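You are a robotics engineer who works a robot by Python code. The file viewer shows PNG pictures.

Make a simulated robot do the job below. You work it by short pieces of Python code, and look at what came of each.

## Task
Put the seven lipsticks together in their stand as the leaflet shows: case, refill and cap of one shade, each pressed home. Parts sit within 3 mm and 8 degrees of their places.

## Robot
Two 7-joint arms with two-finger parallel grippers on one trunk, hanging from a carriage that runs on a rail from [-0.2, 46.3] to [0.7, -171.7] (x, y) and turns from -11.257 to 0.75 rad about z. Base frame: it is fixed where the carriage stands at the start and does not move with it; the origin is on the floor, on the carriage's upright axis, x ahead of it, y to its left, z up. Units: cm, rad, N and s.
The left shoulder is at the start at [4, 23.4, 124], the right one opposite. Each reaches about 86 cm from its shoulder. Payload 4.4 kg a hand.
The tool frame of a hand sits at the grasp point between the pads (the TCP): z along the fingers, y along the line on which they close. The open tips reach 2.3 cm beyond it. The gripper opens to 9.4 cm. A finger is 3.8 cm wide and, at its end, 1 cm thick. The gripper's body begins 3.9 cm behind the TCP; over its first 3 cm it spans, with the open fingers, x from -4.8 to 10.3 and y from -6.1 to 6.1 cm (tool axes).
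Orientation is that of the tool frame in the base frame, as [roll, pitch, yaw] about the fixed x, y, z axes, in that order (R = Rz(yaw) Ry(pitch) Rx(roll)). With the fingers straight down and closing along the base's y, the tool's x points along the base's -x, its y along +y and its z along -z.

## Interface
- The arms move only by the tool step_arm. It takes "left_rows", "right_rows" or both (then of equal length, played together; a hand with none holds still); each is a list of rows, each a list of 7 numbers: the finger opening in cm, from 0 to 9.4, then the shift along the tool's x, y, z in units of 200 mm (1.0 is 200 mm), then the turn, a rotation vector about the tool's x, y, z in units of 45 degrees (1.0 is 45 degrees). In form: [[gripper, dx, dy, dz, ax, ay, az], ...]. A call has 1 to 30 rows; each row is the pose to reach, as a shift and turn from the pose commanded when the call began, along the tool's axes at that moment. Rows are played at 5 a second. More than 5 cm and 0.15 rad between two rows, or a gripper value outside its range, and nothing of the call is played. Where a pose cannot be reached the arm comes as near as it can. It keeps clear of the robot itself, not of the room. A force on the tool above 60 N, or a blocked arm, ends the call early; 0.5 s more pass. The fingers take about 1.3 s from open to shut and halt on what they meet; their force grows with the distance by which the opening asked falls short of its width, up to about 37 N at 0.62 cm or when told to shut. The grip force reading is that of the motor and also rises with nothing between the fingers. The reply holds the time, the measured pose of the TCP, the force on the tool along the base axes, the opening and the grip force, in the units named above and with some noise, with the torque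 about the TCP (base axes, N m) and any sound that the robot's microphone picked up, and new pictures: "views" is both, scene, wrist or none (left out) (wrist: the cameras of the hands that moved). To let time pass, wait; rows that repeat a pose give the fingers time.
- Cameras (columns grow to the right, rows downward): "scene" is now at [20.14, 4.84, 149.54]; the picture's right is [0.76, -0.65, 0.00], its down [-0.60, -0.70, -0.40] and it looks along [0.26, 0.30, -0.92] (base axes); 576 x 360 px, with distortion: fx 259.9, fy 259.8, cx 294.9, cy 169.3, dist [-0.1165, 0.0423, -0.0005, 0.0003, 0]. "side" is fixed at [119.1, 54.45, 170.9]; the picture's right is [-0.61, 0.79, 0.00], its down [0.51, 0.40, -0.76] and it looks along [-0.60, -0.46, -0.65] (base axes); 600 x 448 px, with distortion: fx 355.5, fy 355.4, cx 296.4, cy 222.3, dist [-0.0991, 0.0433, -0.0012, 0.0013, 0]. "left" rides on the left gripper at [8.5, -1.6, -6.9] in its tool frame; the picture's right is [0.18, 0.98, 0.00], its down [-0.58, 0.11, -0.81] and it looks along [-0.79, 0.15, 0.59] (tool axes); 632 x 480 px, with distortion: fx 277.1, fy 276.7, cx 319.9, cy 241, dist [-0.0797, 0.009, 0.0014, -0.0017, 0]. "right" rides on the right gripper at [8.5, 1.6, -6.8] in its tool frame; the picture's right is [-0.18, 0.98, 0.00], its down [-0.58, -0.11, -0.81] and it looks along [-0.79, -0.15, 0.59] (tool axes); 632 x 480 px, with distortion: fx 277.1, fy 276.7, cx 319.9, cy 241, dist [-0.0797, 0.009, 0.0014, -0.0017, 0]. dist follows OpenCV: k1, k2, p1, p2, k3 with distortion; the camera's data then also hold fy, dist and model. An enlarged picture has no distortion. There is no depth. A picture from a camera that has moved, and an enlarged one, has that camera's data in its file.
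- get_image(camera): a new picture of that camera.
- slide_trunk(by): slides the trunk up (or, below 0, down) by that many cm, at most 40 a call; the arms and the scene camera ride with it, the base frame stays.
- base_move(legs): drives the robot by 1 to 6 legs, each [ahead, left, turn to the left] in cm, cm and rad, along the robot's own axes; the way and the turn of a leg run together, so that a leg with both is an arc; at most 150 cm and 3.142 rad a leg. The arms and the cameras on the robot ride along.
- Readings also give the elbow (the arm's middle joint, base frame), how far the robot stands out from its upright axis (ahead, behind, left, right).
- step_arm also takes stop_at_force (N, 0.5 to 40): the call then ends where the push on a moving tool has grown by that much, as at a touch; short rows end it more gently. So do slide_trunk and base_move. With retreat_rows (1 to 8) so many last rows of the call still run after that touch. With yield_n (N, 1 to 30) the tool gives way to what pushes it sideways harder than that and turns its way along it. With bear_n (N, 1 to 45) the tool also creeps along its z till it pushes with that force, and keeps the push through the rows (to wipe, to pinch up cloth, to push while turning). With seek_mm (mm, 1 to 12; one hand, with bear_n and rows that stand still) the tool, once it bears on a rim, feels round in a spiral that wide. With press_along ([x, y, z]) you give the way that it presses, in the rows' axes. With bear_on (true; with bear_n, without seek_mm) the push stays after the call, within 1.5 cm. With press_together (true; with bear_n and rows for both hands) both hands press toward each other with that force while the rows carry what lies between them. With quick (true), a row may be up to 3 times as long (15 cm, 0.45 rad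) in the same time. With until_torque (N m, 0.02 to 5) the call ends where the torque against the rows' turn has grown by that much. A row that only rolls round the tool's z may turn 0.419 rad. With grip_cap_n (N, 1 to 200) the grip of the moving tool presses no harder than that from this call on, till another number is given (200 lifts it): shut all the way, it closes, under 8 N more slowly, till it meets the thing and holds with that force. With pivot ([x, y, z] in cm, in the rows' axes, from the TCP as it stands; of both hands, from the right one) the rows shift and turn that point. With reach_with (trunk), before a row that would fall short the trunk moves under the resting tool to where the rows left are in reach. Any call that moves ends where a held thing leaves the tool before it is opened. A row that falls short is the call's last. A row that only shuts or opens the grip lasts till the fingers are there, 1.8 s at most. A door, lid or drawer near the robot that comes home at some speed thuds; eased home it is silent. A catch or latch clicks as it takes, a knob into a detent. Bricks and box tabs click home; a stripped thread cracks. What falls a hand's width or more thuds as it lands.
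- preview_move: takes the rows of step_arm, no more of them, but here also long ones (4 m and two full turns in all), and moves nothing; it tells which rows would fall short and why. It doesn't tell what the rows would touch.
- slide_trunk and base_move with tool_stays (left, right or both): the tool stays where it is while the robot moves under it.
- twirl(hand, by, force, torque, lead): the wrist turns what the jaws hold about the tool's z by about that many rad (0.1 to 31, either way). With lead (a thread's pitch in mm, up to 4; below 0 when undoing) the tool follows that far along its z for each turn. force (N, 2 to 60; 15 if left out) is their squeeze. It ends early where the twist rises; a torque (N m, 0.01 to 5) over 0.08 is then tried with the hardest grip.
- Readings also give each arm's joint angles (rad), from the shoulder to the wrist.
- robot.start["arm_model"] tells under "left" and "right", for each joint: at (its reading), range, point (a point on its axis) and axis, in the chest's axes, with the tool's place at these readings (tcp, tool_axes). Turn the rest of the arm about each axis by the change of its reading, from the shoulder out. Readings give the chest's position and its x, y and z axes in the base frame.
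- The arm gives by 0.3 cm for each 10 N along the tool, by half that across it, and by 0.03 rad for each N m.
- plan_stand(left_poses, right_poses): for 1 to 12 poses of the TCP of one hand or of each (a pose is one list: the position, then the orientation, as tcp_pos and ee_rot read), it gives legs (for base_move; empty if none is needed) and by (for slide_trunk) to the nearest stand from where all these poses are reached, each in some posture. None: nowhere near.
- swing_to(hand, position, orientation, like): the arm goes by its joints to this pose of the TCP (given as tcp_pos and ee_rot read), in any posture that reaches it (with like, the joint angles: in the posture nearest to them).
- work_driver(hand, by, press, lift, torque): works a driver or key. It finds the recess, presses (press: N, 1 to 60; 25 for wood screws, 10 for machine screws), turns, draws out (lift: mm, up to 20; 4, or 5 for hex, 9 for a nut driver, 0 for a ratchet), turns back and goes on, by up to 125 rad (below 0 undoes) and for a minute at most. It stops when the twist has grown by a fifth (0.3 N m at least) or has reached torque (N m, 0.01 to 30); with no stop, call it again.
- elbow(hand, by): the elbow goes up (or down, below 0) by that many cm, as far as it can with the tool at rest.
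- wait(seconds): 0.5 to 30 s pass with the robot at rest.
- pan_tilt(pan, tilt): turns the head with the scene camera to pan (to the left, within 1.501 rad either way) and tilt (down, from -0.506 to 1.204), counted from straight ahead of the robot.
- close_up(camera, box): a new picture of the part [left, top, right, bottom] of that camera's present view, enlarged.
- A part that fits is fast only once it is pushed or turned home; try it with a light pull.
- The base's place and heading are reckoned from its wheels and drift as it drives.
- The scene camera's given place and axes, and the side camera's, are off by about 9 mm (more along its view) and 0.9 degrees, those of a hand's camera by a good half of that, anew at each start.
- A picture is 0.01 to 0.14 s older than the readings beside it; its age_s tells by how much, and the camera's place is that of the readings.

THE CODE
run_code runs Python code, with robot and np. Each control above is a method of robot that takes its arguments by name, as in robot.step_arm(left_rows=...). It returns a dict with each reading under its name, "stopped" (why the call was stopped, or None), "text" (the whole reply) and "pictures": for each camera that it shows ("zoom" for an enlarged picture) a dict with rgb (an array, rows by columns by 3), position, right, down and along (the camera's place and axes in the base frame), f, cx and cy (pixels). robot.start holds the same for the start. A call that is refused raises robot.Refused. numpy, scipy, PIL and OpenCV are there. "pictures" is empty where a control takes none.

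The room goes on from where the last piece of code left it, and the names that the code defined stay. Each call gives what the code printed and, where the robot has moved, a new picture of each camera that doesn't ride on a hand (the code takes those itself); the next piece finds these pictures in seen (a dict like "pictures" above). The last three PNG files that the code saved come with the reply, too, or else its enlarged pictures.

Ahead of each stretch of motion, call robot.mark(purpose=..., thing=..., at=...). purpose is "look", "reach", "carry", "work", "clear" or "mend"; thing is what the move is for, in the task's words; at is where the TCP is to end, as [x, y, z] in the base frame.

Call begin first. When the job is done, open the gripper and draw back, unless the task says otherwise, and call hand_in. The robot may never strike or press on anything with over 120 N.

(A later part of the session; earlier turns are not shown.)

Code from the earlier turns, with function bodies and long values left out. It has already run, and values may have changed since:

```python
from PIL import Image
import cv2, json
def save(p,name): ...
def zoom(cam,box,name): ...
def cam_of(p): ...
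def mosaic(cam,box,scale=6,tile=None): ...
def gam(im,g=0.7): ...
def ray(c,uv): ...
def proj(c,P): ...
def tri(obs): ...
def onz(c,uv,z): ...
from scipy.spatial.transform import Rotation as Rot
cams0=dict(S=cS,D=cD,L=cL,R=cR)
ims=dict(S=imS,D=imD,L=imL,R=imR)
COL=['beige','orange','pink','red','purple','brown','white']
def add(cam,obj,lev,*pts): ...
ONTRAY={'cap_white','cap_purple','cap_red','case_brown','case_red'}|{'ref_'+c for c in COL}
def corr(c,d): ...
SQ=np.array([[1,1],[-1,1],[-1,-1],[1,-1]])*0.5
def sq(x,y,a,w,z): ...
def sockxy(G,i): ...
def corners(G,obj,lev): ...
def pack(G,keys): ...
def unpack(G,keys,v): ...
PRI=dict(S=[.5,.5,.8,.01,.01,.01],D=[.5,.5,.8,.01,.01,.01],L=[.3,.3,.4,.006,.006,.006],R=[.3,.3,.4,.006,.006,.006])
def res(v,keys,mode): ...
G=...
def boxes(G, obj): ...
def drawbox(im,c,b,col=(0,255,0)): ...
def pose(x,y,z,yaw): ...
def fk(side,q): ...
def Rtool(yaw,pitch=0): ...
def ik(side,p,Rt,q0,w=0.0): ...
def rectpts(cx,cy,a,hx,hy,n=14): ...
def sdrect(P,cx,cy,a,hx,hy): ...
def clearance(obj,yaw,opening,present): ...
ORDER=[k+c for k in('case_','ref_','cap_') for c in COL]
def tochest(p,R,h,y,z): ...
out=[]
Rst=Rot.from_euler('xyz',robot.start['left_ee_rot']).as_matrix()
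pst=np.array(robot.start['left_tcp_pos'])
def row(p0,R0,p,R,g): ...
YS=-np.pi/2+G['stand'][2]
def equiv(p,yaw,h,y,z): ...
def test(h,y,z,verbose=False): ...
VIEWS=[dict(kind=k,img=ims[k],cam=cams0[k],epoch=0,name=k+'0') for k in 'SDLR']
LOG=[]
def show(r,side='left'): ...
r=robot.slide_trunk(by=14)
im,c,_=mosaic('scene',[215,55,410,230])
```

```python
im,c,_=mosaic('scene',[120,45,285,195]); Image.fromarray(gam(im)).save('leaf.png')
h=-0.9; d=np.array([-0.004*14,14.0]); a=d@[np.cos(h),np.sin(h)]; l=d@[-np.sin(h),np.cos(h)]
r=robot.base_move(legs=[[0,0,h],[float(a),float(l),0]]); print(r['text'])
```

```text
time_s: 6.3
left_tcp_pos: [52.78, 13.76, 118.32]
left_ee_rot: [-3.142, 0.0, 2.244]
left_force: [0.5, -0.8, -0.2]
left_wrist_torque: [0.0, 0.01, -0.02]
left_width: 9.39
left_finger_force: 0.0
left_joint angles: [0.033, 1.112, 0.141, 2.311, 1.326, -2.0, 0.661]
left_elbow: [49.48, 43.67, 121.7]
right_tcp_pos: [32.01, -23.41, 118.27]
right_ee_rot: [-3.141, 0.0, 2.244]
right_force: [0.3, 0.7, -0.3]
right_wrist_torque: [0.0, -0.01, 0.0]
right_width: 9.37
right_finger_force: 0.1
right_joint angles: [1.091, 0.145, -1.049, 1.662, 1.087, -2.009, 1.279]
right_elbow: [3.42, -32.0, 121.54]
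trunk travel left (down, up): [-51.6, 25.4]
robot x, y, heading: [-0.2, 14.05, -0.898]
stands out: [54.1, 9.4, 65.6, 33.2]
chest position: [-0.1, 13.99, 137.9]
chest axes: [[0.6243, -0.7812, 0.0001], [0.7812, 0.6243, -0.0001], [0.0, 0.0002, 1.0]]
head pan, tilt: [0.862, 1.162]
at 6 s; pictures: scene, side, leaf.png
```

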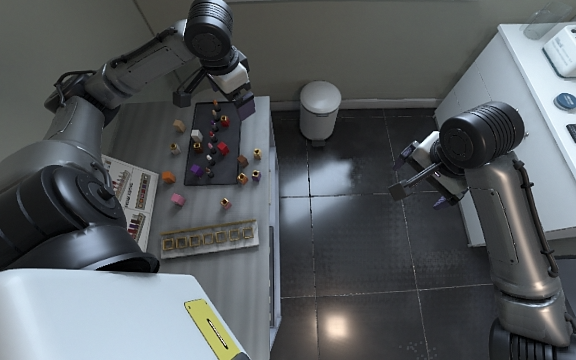

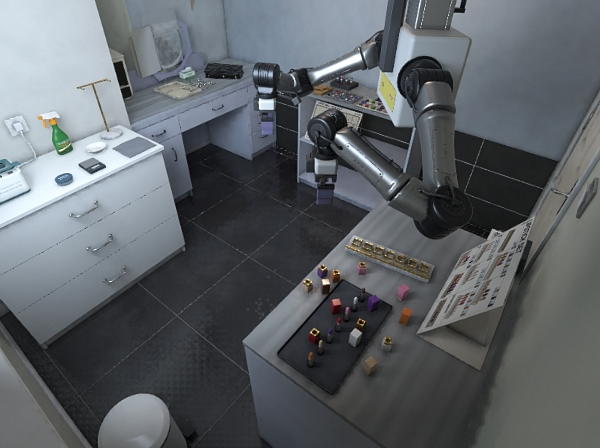

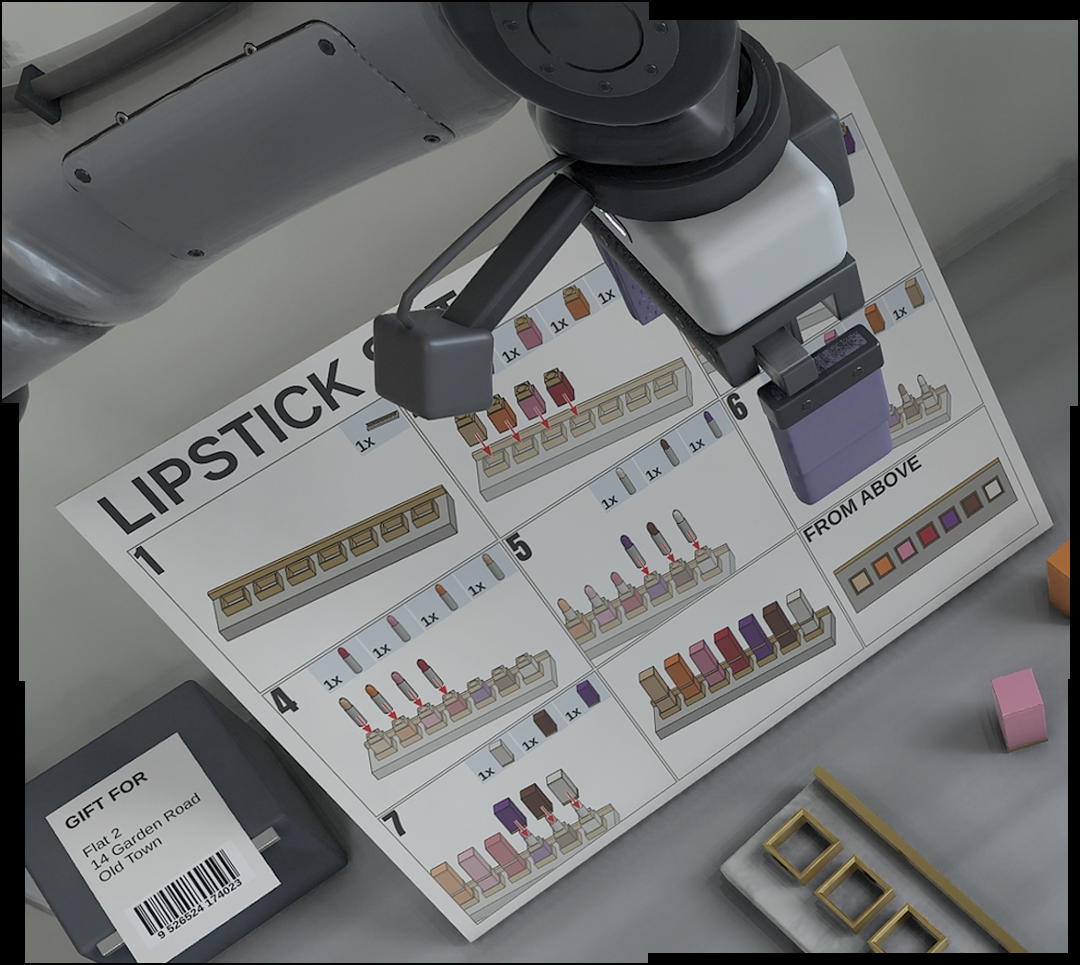

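```python
show(r); rlast=r
im,c,_=mosaic('scene',[150,95,280,270]); VIEWS.append(dict(kind='S',img=im,cam=c,epoch=1,name='S2')); Image.fromarray(gam(im)).save('mS.png')
p=robot.get_image(camera='left')['pictures']['left']; save(p,'l.png')
YS=np.pi/2+G['stand'][2]
p0=np.array(r['left_tcp_pos']); R0=Rot.from_euler('xyz',r['left_ee_rot']).as_matrix()
PY=dict(case_beige=1,case_orange=2,case_pink=2,case_red=1,case_purple=1,case_brown=2,case_white=1,cap_beige=1,cap_orange=2,cap_pink=2,cap_red=2,cap_purple=2,cap_brown=2,cap_white=1)
def pickyaw(o): return np.pi/2 if o[:3]=='ref' else G[o][2]+PY[o]*np.pi/2
for i,o in enumerate(ORDER):
    s=sockxy(G,i%7); zg={'cas':82.7,'ref':83.5,'cap':84}[o[:3]]; zh={'cas':90,'ref':91,'cap':94}[o[:3]]
    T=[([*G[o][:2],91],pickyaw(o)),([*G[o][:2],zg],pickyaw(o)),([*G[o][:2],91],pickyaw(o)),([*s[:2],zh],YS),([*s[:2],zh-5.5],YS)]
    t=robot.preview_move(left_rows=[row(p0,R0,p,Rtool(y),5) for p,y in T])['text']
    print(o,round(np.degrees(pickyaw(o))),t)
```

```text
t 6.3 stop None pos [52.78, 13.76, 118.32] rot [-3.142, 0.0, 2.244] F [0.5, -0.8, -0.2] T [0.0, 0.01, -0.02] w 9.39 gf 0.0
case_beige 81 every row is in reach
case_orange 140 every row is in reach
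case_pink 135 every row is in reach
case_red 87 every row is in reach
case_purple 72 every row is in reach
case_brown 186 every row is in reach
case_white 112 every row is in reach
ref_beige 90 every row is in reach
ref_orange 90 every row is in reach
ref_pink 90 every row is in reach
ref_red 90 every row is in reach
ref_purple 90 every row is in reach
ref_brown 90 every row is in reach
ref_white 90 every row is in reach
cap_beige 74 every row is in reach
cap_orange 188 every row is in reach
cap_pink 159 every row is in reach
cap_red 138 every row is in reach
cap_purple 152 every row is in reach
cap_brown 135 every row is in reach
cap_white 87 every row is in reach
at 6 s; pictures: scene, side, mS.png, l.png
```

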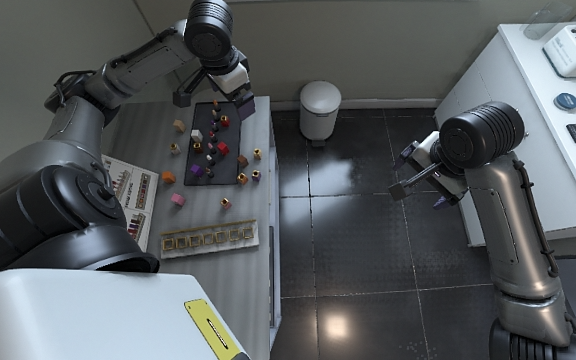

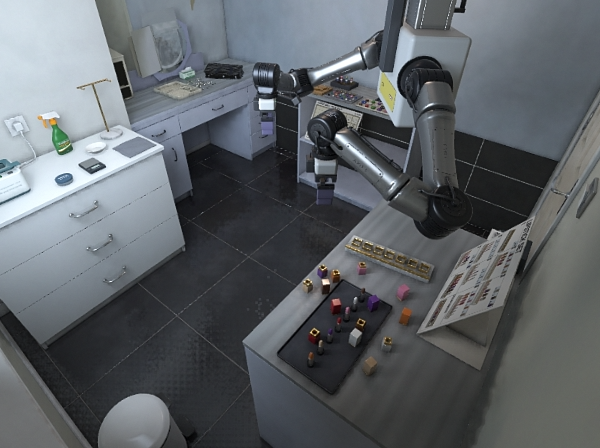

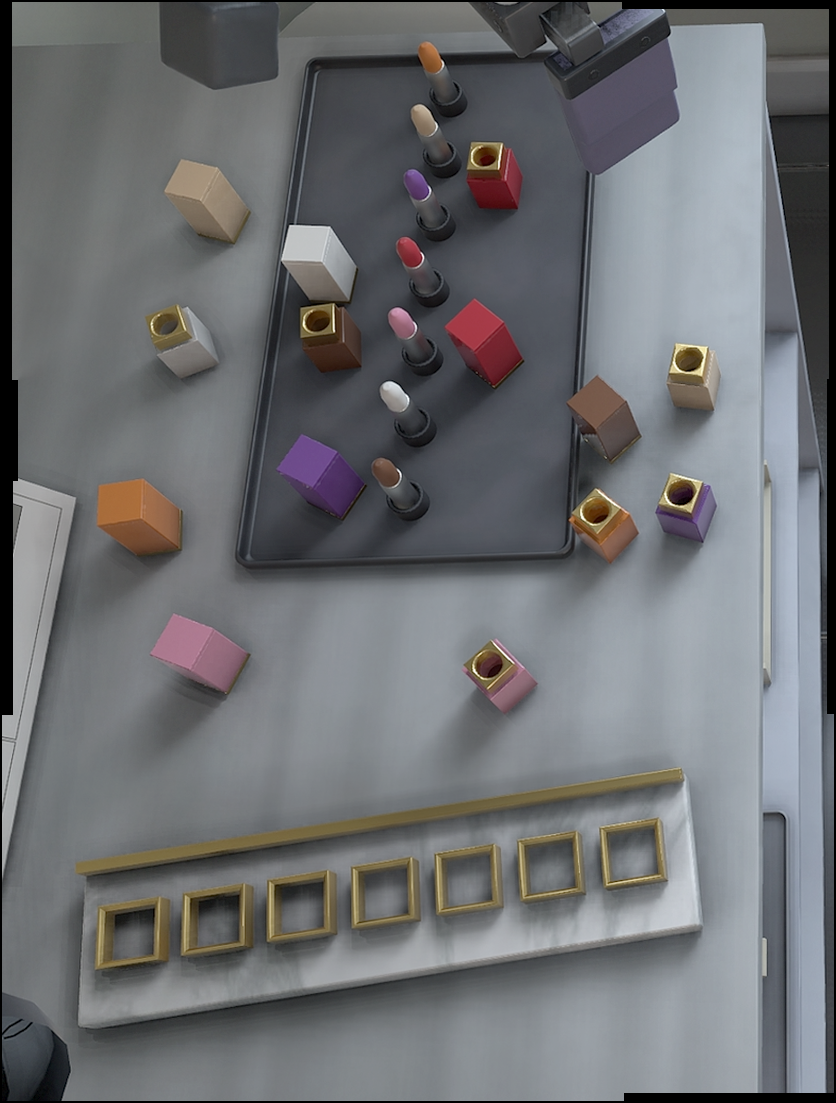

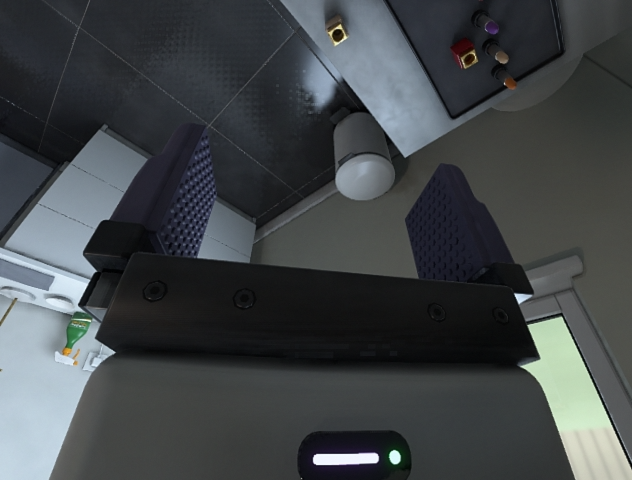

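```python
import scipy.sparse as sp, time
from scipy.ndimage import map_coordinates
im,c,_=mosaic('left',[290,0,540,110],scale=4); VIEWS.append(dict(kind='L',img=im,cam=c,epoch=1,name='L2'))
G.update(hm=np.array([1.85]),wt=np.array([1.3]),ht=np.array([4.0]),wr=np.array([2.0]),hring=np.array([1.0]),ep=np.zeros(3),zero=np.zeros(1))
def prims(typ):
    # (shape,wkey,zlo terms,zhi terms)
    if typ=='case': return [('box','wb',{}, {'hb':1}),('box','wn',{'hb':1},{'hn':1})]
    if typ=='cap': return [('box','wc',{}, {'hc':1})]
    if typ=='sock': return [('box','ws',{'hm':1},{'hs':1})]
    if typ=='ref': return [('cyl','wt',{'hring':1},{'ht':1}),('dome','wt',{'ht':1},{'hr':1})]
    if typ=='ring': return [('cyl','wr',{},{'hring':1})]
def inst_src(o):
    return dict(name=o,typ=o.split('_')[0],key=o,k=0,z={'z0':1,'tray':1} if o in ONTRAY else {'z0':1})
def inst_sock(i): return dict(name='sock%d'%i,typ='sock',key='stand',k=3-i,z={'z0':1})
def start_insts():
    L=[inst_src(o) for o in ORDER]+[inst_sock(i) for i in range(7)]
    for c in COL: d=inst_src('ref_'+c); d.update(name='ring_'+c,typ='ring'); L.append(d)
    return L
def zs(G,t): return sum(G[k][0]*w for k,w in t.items())
def addz(*ts):
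    o={}
    for t,w in ts:
        for k,v in t.items(): o[k]=o.get(k,0)+v*w
    return o
def ipose(G,I):
    p=G[I['key']]; a=p[2] if len(p)>2 else 0.; t=I['k']*G['pitch'][0]
    return p[0]-np.sin(a)*t,p[1]+np.cos(a)*t,a
def vcam(G,V):
    c=corr(corr(V['cam'],G.get('v'+V['name'],np.zeros(6))),G['c'+V['kind']])
    if V['epoch']==0 and V['kind']!='D':
        Rz=Rot.from_euler('z',G['ep'][2]).as_matrix(); c['pos']=Rz@c['pos']+[G['ep'][0],G['ep'][1],0]; c['R']=c['R']@Rz.T
    return c
def raybox(o,P,c,R,lo,hi):
    a=(o-c)@R; d=(P-o)@R; d=np.where(np.abs(d)<1e-9,1e-9,d)
    t1=(lo-a)/d;t2=(hi-a)/d; tn=np.minimum(t1,t2).max(1); tf=np.maximum(t1,t2).min(1)
    return (tn<tf)&(tf>0)&(tn<1-0.12/np.linalg.norm(d,axis=1))
MOUNT={'L':(np.array([8.55,-1.63,-6.85]),np.array([[0.1845,0.9828,0],[-0.5805,0.109,-0.807],[-0.7931,0.1489,0.5906]])),'R':(np.array([8.55,1.63,-6.85]),np.array([[-0.1845,0.9828,0],[-0.5805,-0.109,-0.807],[-0.7931,-0.1489,0.5906]]))}
def toolof(V):
    m,Rm=MOUNT[V['kind']]; Rt=V['cam']['R'].T@Rm; return V['cam']['pos']-Rt@m,Rt
def samples(G,V,only=None,step=0.16):
    c=vcam(G,V); o=c['pos']; S=[]; occ=[]
    for I in V['insts']:
        x,y,a=ipose(G,I); zb=zs(G,I['z']); Rz=Rot.from_euler('z',a).as_matrix(); lo=(o-[x,y,0])@Rz
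        for pi,(sh,wk,zl,zh) in enumerate(prims(I['typ'])):
            w=G[wk][0]; z0=zb+zs(G,zl); z1=zb+zs(G,zh); mg=0.04
            occ.append(((I['name'],pi),np.array([x,y,0]),Rz,np.array([-w/2-mg,-w/2-mg,z0]),np.array([w/2+mg,w/2+mg,z1+mg]),I['typ']))
            if sh=='dome' or (only is not None and I['name'] not in only) or I.get('skip'): continue
            E=[]
            if sh=='box':
                Nn=[(0,1),(-1,0),(0,-1),(1,0)]; vis=[np.dot(lo[:2],n)-w/2 for n in Nn]
                for i in range(4):
                    A,B=SQ[i],SQ[(i+1)%4]; n=max(3,int(w/step)); ts=np.linspace(.12,.88,n)
                    E+=[(*(A+(B-A)*t),1,*(B-A),0) for t in ts]
                    if vis[i]>1.0 and not(I['typ']=='case' and pi==1) and not I.get('nobottom'): E+=[(*(A+(B-A)*t),0,*(B-A),0) for t in ts]
                    if (vis[i]>0)!=(vis[i-1]>0) or min(vis[i],vis[i-1])>2: E+=[(*A,t,0,0,1) for t in np.linspace(.15,.85,max(2,int((z1-z0)/step)))]
            else:
                ph=np.arctan2(lo[1],lo[0]); dl=np.arccos(min(1,w/2/np.hypot(*lo[:2])))
                for s in(-1,1): E+=[(.5*np.cos(ph+s*dl),.5*np.sin(ph+s*dl),t,0,0,1) for t in np.linspace(.15,.9,max(2,int((z1-z0)/step)))]
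                tt=1 if I['typ']=='ref' else 0
                if not I.get('nobottom') or tt: E+=[(.5*np.cos(ph+b),.5*np.sin(ph+b),tt,-np.sin(ph+b),np.cos(ph+b),0) for b in np.linspace(-1.1,1.1,12)]
            E=np.array(E,float); P=np.c_[E[:,:2]*w,z0+E[:,2]*(z1-z0)]@Rz.T+[x,y,0]
            S.append(dict(I=I,pi=pi,E=E,P=P,T=E[:,3:]@Rz.T,wk=wk,zl=zl,zh=zh))
    if V['kind'] in 'LR':
        pt,Rt=toolof(V); g=V.get('open',9.4)/2
        for lo_,hi_ in (([-2.05,g-.05,-4],[2.05,g+1.6,2.45]),([-2.05,-g-1.6,-4],[2.05,-g+.05,2.45]),([-3,-6.5,-9],[2.6,6.5,-3.6])):
            occ.append((None,pt,Rt,np.array(lo_),np.array(hi_),'hand'))
    H,W=V['img'].shape[:2]
    for s in S:
        ok=np.ones(len(s['P']),bool)
        for idn,cc,Rz,l,h,ty in occ:
            if idn==(s['I']['name'],s['pi']): continue
            if ty in('sock','ring') or (idn and idn[0]==s['I']['name']):
                if idn[0]==s['I']['name']: l=l+[.08,.08,0];h=h-[.08,.08,.06]
                if idn[0]==s['I']['name'] and s['pi']==1 and ty=='case': continue
                if ty=='ring' and s['I']['typ']=='ref': continue
                if ty=='ref' and idn[1]==1: continue
            ok&=~raybox(o,s['P'],cc,Rz,l,h)
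        uv=proj(c,s['P']); dep=(s['P']-o)@c['R'][2]
        ok&=(dep>2)&(uv[:,0]>8)&(uv[:,0]<W-8)&(uv[:,1]>8)&(uv[:,1]<H-8)
        t=proj(c,s['P']+s['T']*0.01)-uv; t/=np.linalg.norm(t,axis=1)[:,None]+1e-12
        s.update(E=s['E'][ok],P=s['P'][ok],uv=uv[ok],t=t[ok],ppc=c['f']/dep[ok])
    return [s for s in S if len(s['P'])]
def match(V,S,win):
    if 'g' not in V:
        V['g']=cv2.GaussianBlur(((V['img']/255.)**0.6*255).astype(np.float32),(0,0),0.8); V['valid']=cv2.erode((V['img'].max(2)>0).astype(np.uint8),np.ones((9,9)))
    out=[]
    for s in S:
        uv,t=s['uv'],s['t']; n=np.c_[-t[:,1],t[:,0]]; K=max(2.0,win*float(np.median(s['ppc'])))
        d=np.arange(-np.ceil(K*1.5)-1,np.ceil(K*1.5)+1.01,0.5)
        Q=uv[:,None,None]+n[:,None,None]*d[None,:,None,None]+t[:,None,None]*np.array([-2,-1,0,1,2.])[None,None,:,None]
        val=cv2.remap(V['g'],Q[...,0].reshape(len(uv),-1).astype(np.float32),Q[...,1].reshape(len(uv),-1).astype(np.float32),cv2.INTER_LINEAR).reshape(len(uv),len(d),5,3).mean(2)
        gr=np.zeros(val.shape[:2]); gr[:,1:-1]=np.linalg.norm(val[:,2:]-val[:,:-2],axis=2)
        pk=np.zeros_like(gr,bool); pk[:,2:-2]=(gr[:,2:-2]>=gr[:,1:-3])&(gr[:,2:-2]>gr[:,3:-1])
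        sc=np.where(pk,np.minimum(gr,40)*np.exp(-0.5*(d/K)**2*2),0); j=np.clip(sc.argmax(1),1,len(d)-2); i=np.arange(len(uv))
        a,b,c_=gr[i,j-1],gr[i,j],gr[i,j+1]; off=d[j]+0.5*np.clip(0.5*(a-c_)/np.minimum(a-2*b+c_,-1e-6),-1,1)
        obs=uv+n*off[:,None]; H,W=V['valid'].shape
        ok=(sc.max(1)>0)&(b>4)&(V['valid'][np.clip(obs[:,1].astype(int),0,H-1),np.clip(obs[:,0].astype(int),0,W-1)]>0)
        if ok.sum(): out.append(dict(s,E=s['E'][ok],obs=obs[ok],n=n[ok],sig=np.hypot(0.6,0.012*s['ppc'][ok]),ppc=s['ppc'][ok],off=off[ok]))
    return out
VN=dict(S=[.02,.02,.03,.0003,.0003,.0003],D=[.002]*3+[2e-5]*3,L=[.06]*3+[.0015]*3,R=[.06]*3+[.0015]*3)
def solve(G,views,free,wins,priors={},only=None,verbose=True,step=0.16):
    for V in views: G.setdefault('v'+V['name'],np.zeros(6))
    keys=list(G.keys()); idx={};i=0
    for k in keys: idx[k]=i;i+=len(G[k])
    fi=np.concatenate([np.arange(idx[k],idx[k]+len(G[k])) for k in free])
    pri=dict(ep=(np.zeros(3),np.array([.4,.4,.01])))
    for k in PRI: pri['c'+k]=(np.zeros(6),np.array(PRI[k]))
    for V in views: pri['v'+V['name']]=(np.zeros(6),np.array(V.get('vn',VN[V['kind']])))
    pri.update(priors)
    pm=np.concatenate([pri[k][0] if k in pri else G[k] for k in free]); ps=np.concatenate([pri[k][1]*np.ones(len(G[k])) if k in pri else np.ones(len(G[k])) for k in free])
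    for win in wins:
        v=pack(G,keys); B=[]
        for V in views:
            M=match(V,samples(G,V,only,step),win); V['M']=M
            if not M: continue
            cat=lambda f:np.concatenate([f(m) for m in M]); full=lambda f:cat(lambda m:np.full(len(m['E']),f(m)))
            N=sum(len(m['E']) for m in M); Z=sp.lil_matrix((N,len(v))); j=0
            for m in M:
                n=len(m['E']); t=m['E'][:,2]; col={}
                for T,w in((m['I']['z'],np.ones(n)),(m['zl'],1-t),(m['zh'],t)):
                    for k,c in T.items(): col[k]=col.get(k,0)+c*w
                for k,w in col.items(): Z[j:j+n,idx[k]]=w[:,None]
                j+=n
            B.append(dict(V=V,ix=full(lambda m:idx[m['I']['key']]),ia=full(lambda m:idx[m['I']['key']]+2 if len(G[m['I']['key']])>2 else idx['zero']),k=full(lambda m:m['I']['k']),iw=full(lambda m:idx[m['wk']]),E=cat(lambda m:m['E']),obs=cat(lambda m:m['obs']),n=cat(lambda m:m['n']),sig=cat(lambda m:m['sig']),Z=Z.tocsr()))
        def rb(b,v,c):
            a=v[b['ia']];w=v[b['iw']];lu=b['E'][:,0]*w;lv=b['E'][:,1]*w+b['k']*v[idx['pitch']]
            P=np.c_[v[b['ix']]+np.cos(a)*lu-np.sin(a)*lv,v[b['ix']+1]+np.sin(a)*lu+np.cos(a)*lv,b['Z']@v]
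            return ((proj(c,P)-b['obs'])*b['n']).sum(1)/b['sig']
        for it in range(4):
            Hs=np.diag(1/ps**2); gs=(v[fi]-pm)/ps**2; H0=unpack(G,keys,v); st=[]
            for b in B:
                V=b['V']; c0=vcam(H0,V); r=rb(b,v,c0)
                camidx=set(np.concatenate([np.arange(idx[k],idx[k]+len(G[k])) for k in('v'+V['name'],'c'+V['kind'],'ep')]))
                used=set(np.concatenate([b['ix'],b['ix']+1,b['ia'],b['iw'],b['Z'].indices,[idx['pitch']]]))|camidx
                cols=[j for j,q in enumerate(fi) if q in used]; J=np.zeros((len(r),len(cols)))
                for jj,j in enumerate(cols):
                    v2=v.copy();v2[fi[j]]+=1e-5
                    J[:,jj]=(rb(b,v2,vcam(unpack(G,keys,v2),V) if fi[j] in camidx else c0)-r)/1e-5
                cs=max(1.5,win*25); w=1/(1+(r/cs)**2)/6
                Hs[np.ix_(cols,cols)]+=J.T@(J*w[:,None]); gs[cols]+=J.T@(w*r); st.append((V['name'],len(r),round(float(np.median(np.abs(r*b['sig']))),2)))
            v[fi]-=np.linalg.solve(Hs,gs)
        G.update(unpack(G,keys,v))
    sd=np.sqrt(np.diag(np.linalg.inv(Hs))); SD={};i=0
    for k in free: SD[k]=sd[i:i+len(G[k])];i+=len(G[k])
    if verbose: print(st)
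    return SD
def overlay(G,V,name,crop=None,g=0.65):
    im=gam(V['img'],g).copy()
    for s in samples(G,V):
        for u in s['uv']: cv2.circle(im,(int(round(u[0]*16)),int(round(u[1]*16))),16,(0,255,0),-1,cv2.LINE_AA,4)
    Image.fromarray(im).save(name)
for V in VIEWS: V['insts']=start_insts()
t0=time.time()
V2=[V for V in VIEWS if V['name']=='S2'][0]; overlay(G,V2,'o1.png'); overlay(G,VIEWS[3],'o2.png'); print(time.time()-t0)
```

```text
2.813650369644165
at 6 s; pictures: o1.png, o2.png
```

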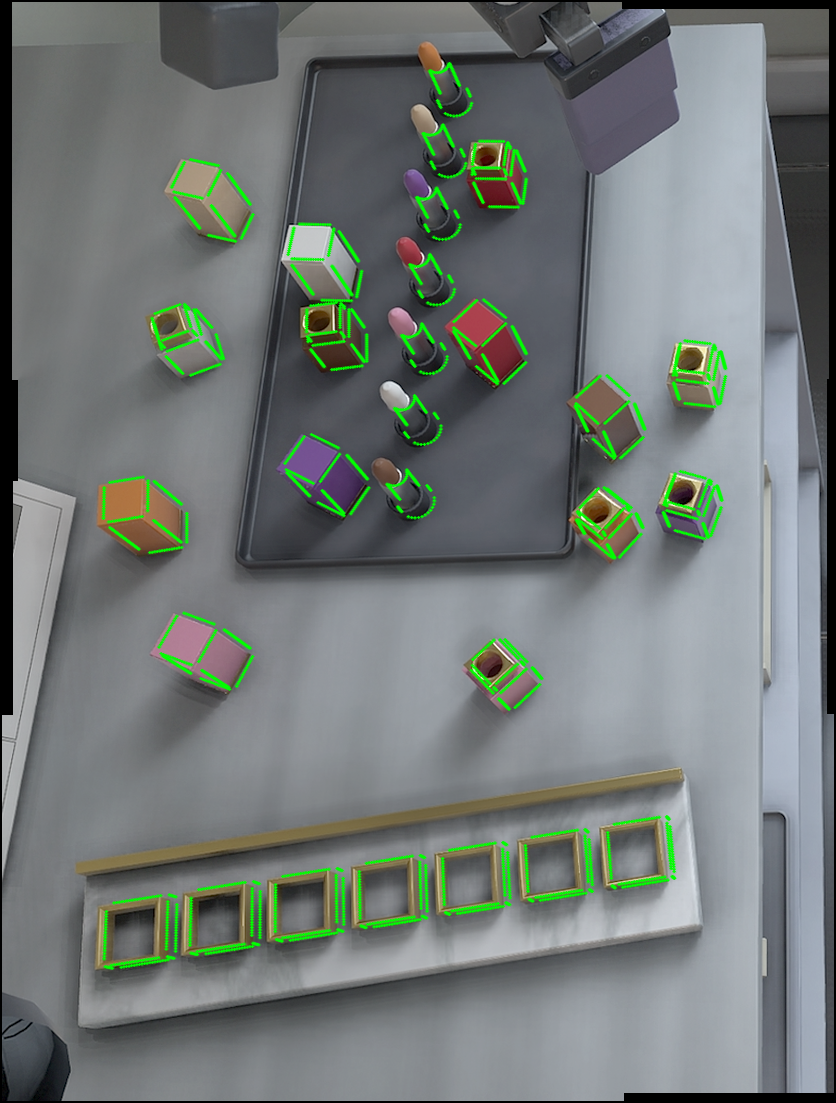

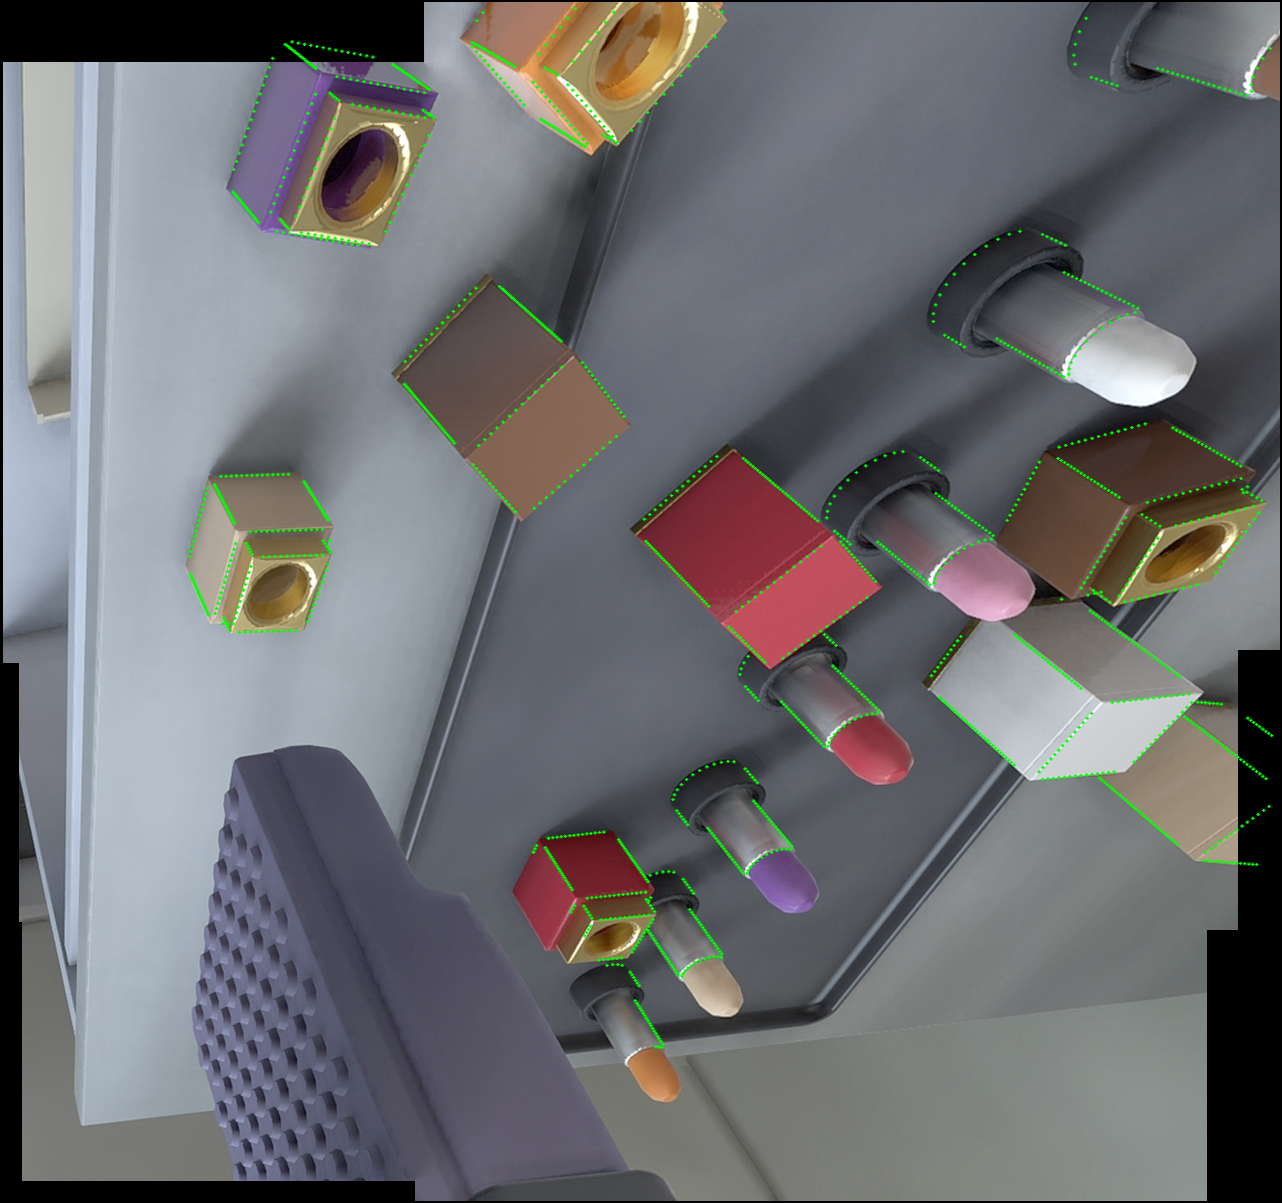

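```python
t0=time.time()
SHAPE=['z0','tray','wb','hb','wn','hn','wc','hc','pitch','ws','hs','hm','wt','ht','wr']
for V in VIEWS:
    nm='v'+V['name']; G[nm]=np.zeros(6)
    solve(G,[V],[nm],[0.3,0.2,0.12],priors={nm:(np.zeros(6),np.array([.3,.3,.3,.004,.004,.004]))},step=0.3); print(G[nm])
ALL=SHAPE+['stand','ep']+ORDER+['c'+k for k in 'SDLR']+['v'+V['name'] for V in VIEWS]
SD=solve(G,VIEWS,ALL,[0.12,0.1,0.07,0.06],step=0.25)
for k in ALL: print(k,G[k],SD[k])
print(time.time()-t0)
overlay(G,V2,'o1.png'); overlay(G,VIEWS[1],'o2.png')
```

```text
[('S0', 2027, 0.55)]
[-0.132 -0.124 -0.024 -0.002  0.002 -0.001]
[('D0', 1998, 0.64)]
[-0.467  0.404  0.218  0.003  0.004 -0.005]
[('L0', 1039, 0.69)]
[ 0.049 -0.142  0.008 -0.003 -0.001 -0.   ]
[('R0', 872, 1.23)]
[-0.002 -0.023  0.009  0.     0.     0.001]
[('L1', 1280, 0.61)]
[ 0.164 -0.074  0.122 -0.001 -0.001 -0.002]
[('R1', 902, 1.02)]
[-0.07  -0.046  0.1   -0.003  0.003  0.001]
[('S1', 1981, 0.52)]
[-0.193 -0.039 -0.083 -0.001  0.003 -0.002]
[('S2', 1998, 0.77)]
[-0.137 -0.994 -0.419 -0.009  0.006 -0.001]
[('L2', 335, 0.74)]
[-0.304 -0.073  0.228 -0.003  0.007  0.001]
[('S0', 2450, 0.28), ('D0', 2420, 0.35), ('L0', 1238, 0.34), ('R0', 1089, 0.39), ('L1', 1549, 0.28), ('R1', 1141, 0.37), ('S1', 2407, 0.27), ('S2', 2466, 0.28), ('L2', 401, 0.31)]
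z0 [78.949] [0.227]
tray [0.4] [0.006]
wb [2.381] [0.006]
hb [3.173] [0.01]
wn [1.922] [0.005]
hn [4.009] [0.011]
wc [2.397] [0.006]
hc [4.941] [0.012]
pitch [4.201] [0.009]
ws [3.032] [0.008]
hs [2.819] [0.018]
hm [1.749] [0.019]
wt [1.335] [0.005]
ht [4.083] [0.012]
wr [2.062] [0.008]
stand [27.897 28.057  0.127] [0.147 0.154 0.003]
ep [-0.118  0.07  -0.001] [0.143 0.146 0.   ]
case_beige [56.918 13.292 -0.144] [0.142 0.142 0.004]
case_orange [47.811 18.093 -0.707] [0.139 0.14  0.004]
case_pink [39.283 23.301 -0.801] [0.141 0.144 0.005]
case_red [70.863 25.886 -0.058] [0.152 0.155 0.004]
case_purple [48.724 13.502 -0.316] [0.14  0.14  0.004]
case_brown [59.918 34.635  0.127] [0.15  0.15  0.004]
case_white [60.199 43.561  0.402] [0.159 0.156 0.005]
ref_beige [73.054 29.583] [0.155 0.159]
ref_orange [77.679 29.606] [0.16  0.164]
ref_pink [59.203 29.523] [0.146 0.146]
ref_red [63.826 29.548] [0.148 0.149]
ref_purple [68.438 29.567] [0.152 0.153]
ref_brown [49.98 29.49] [0.143 0.144]
ref_white [54.588 29.499] [0.144 0.145]
cap_beige [69.357 43.071 -0.291] [0.164 0.163 0.004]
cap_orange [48.757 43.806  0.142] [0.156 0.153 0.005]
cap_pink [40.755 39.232 -0.384] [0.151 0.151 0.004]
cap_red [58.85  25.33  -0.719] [0.144 0.145 0.004]
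cap_purple [50.724 33.777 -0.486] [0.146 0.146 0.004]
cap_brown [53.991 18.222 -0.78 ] [0.141 0.141 0.004]
cap_white [64.494 35.537 -0.079] [0.153 0.153 0.004]
cS [ 0.035  0.541  0.849 -0.007 -0.004 -0.002] [0.174 0.159 0.223 0.001 0.001 0.003]
cD [ 0.603  0.082  0.143  0.004  0.007 -0.012] [0.262 0.198 0.268 0.001 0.002 0.002]
cL [-0.122  0.575  0.254  0.007 -0.002  0.002] [0.141 0.177 0.181 0.001 0.002 0.002]
cR [ 0.126 -0.167  0.081 -0.002 -0.005  0.004] [0.163 0.184 0.204 0.001 0.002 0.002]
vS0 [ 0.004 -0.     0.023 -0.     0.     0.   ] [0.018 0.018 0.025 0.    0.    0.   ]
vD0 [ 0.  0.  0.  0.  0. -0.] [0.002 0.002 0.002 0.    0.    0.   ]
vL0 [-0.     0.023 -0.025 -0.001 -0.001  0.   ] [0.041 0.043 0.04  0.001 0.001 0.001]
vR0 [ 0.033 -0.008 -0.044  0.001 -0.001 -0.   ] [0.044 0.047 0.045 0.001 0.001 0.001]
vL1 [ 0.019 -0.005  0.076  0.     0.    -0.   ] [0.042 0.043 0.039 0.001 0.001 0.001]
vR1 [-0.028  0.002  0.046 -0.001  0.001  0.   ] [0.044 0.047 0.045 0.001 0.001 0.001]
vS1 [-0.006  0.012  0.001 -0.    -0.    -0.   ] [0.018 0.018 0.023 0.    0.    0.   ]
vS2 [ 0.002 -0.011 -0.023  0.     0.     0.   ] [0.02  0.019 0.025 0.    0.    0.   ]
vL2 [-0.024  0.005 -0.045  0.001  0.     0.   ] [0.049 0.047 0.045 0.001 0.001 0.001]
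30.31506657600403
at 6 s; pictures: o1.png, o2.png
```

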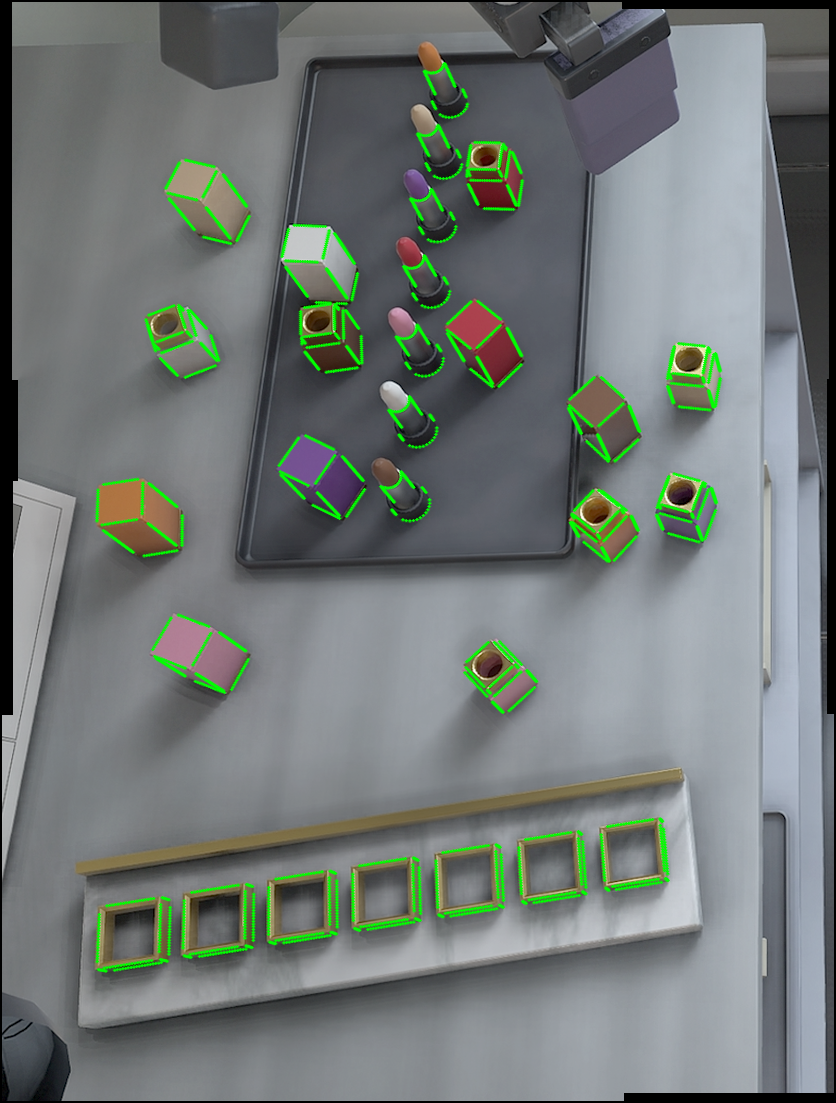

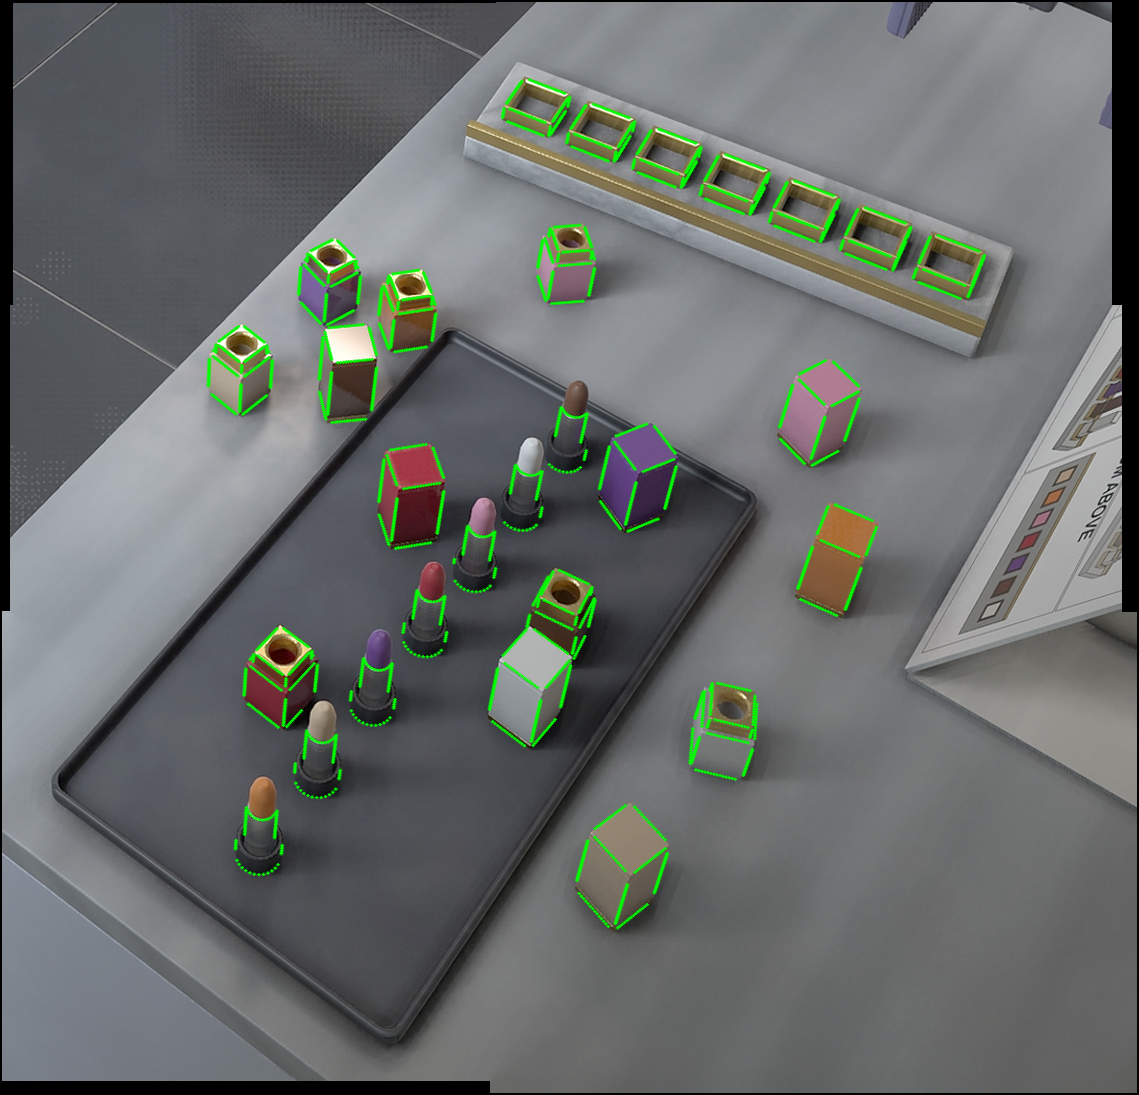

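```python
ST=dict(p=np.array([52.80,13.76,118.33]),R=Rtool(2.244),g=9.4)
def yawof(R): return np.arctan2(R[1,0],R[0,0])%(2*np.pi)
def meas(r): return np.array(r['left_tcp_pos']),Rot.from_euler('xyz',r['left_ee_rot']).as_matrix()
def traj(wps,rad=3.0,vmax=4.2,wmax=0.135,ein=2.0,eout=3.0):
    # wps: list of [x,y,z,yaw]; rounded corners, eased ends
    W=[np.r_[ST['p'],yawof(ST['R'])]]+[np.array(w,float) for w in wps]; D=[W[0]]
    ln=lambda a,b:max(np.linalg.norm((a-b)[:3]),1e-6)
    for i in range(1,len(W)-1):
        rr=rad[i-1] if hasattr(rad,'__len__') else rad
        A=W[i]+(W[i-1]-W[i])*min(rr/ln(W[i],W[i-1]),0.5 if i>1 else 0.95); B=W[i]+(W[i+1]-W[i])*min(rr/ln(W[i],W[i+1]),0.5 if i<len(W)-2 else 0.95)
        D+=[(1-t)**2*A+2*t*(1-t)*W[i]+t*t*B for t in np.linspace(0,1,15)]
    D=np.array(D+[W[-1]]); d=np.diff(D,axis=0)
    s=np.r_[0,np.cumsum(np.maximum(np.linalg.norm(d[:,:3],axis=1)/vmax,np.abs(d[:,3])/wmax)+1e-9)]; L=s[-1]
    for n in range(2,31):
        k=np.arange(n)+.5; v=np.minimum(1,np.minimum(k/ein,(n-k)/eout))
        if v.sum()>=L: break
    else: raise ValueError('too long')
    u=np.cumsum(v)/v.sum()*L
    return np.array([np.interp(u,s,D[:,j]) for j in range(4)]).T
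def play(T,g=None,fuse=0.4,quiet=False,**kw):
    global rlast
    gs=[ST['g'] if g is None else g]*len(T) if not hasattr(g,'__len__') else g
    R0=ST['R']; tilt=Rtool(yawof(R0)).T@R0; rows=[]
    for i,(t,gg) in enumerate(zip(T,gs)):
        f=max(0,1-(i+1)/min(len(T),4)) if fuse else 1
        Rr=Rtool(t[3])@Rot.from_rotvec(Rot.from_matrix(tilt).as_rotvec()*f).as_matrix()
        rows.append(row(ST['p'],R0,t[:3],Rr,gg))
    r=robot.step_arm(left_rows=rows,**kw); rlast=r
    ST.update(p=np.array(T[-1][:3]),R=Rr,g=gs[-1]); pm,Rm=meas(r)
    e=pm-ST['p']; er=Rot.from_matrix(Rm@ST['R'].T).as_rotvec()
    if not quiet: show(r); print('    rows',len(rows),'err',e,er,'elbow',r['left_elbow'],'q',r['left_joint angles'],'chest z',r['chest position'][2])
    else: LOG.append({k:v for k,v in r.items() if k!='pictures'})
    if fuse and not r['stopped']:
        ST['p']=ST['p']+fuse*e; ST['R']=Rot.from_rotvec(fuse*er).as_matrix()@ST['R']
    return r
INST={I['name']:I for I in start_insts()}
def handview(name,box=(150,0,500,290),scale=3,held=None):
    im,c,_=mosaic('left',list(box),scale=scale)
    V=dict(kind='L',img=im,cam=c,epoch=1,name=name,open=rlast['left_width'],insts=[dict(I) for I in INST.values()],tcp=meas(rlast),cmd=(ST['p'].copy(),ST['R'].copy()))
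    return V
o='case_beige'; y=pickyaw(o)
robot.mark(purpose='reach',thing='beige case',at=[*map(float,G[o][:2]),82.8])
T=traj([[*G[o][:2],96,y],[*G[o][:2],88,y]],rad=6)
r=play(T,g=3.6)
V=handview('L3',box=(60,0,632,290)); VIEWS.append(V); overlay(G,V,'o1.png')
print(toolof(V)[0], Rot.from_matrix(toolof(V)[1]@ST['R'].T).as_rotvec())
```

```text
t 9.1 stop None pos [56.78, 13.37, 88.2] rot [3.142, 0.001, 1.426] F [-0.1, -0.4, -0.4] T [-0.02, 0.06, 0.03] w 3.63 gf 0.0
    ["left joints allow a turn about the tool's z of: [2.793, -4.712]"]
    rows 11 err [-0.138  0.078  0.2  ] [-0.001  0.001 -0.001] elbow [45.69, 42.0, 115.69] q [-0.003, 0.96, -0.454, 1.707, 0.873, -1.286, -0.431] chest z 138.15
[56.893 13.331 88.093] [ 0.001 -0.     0.002]
at 9 s; pictures: scene, side
```

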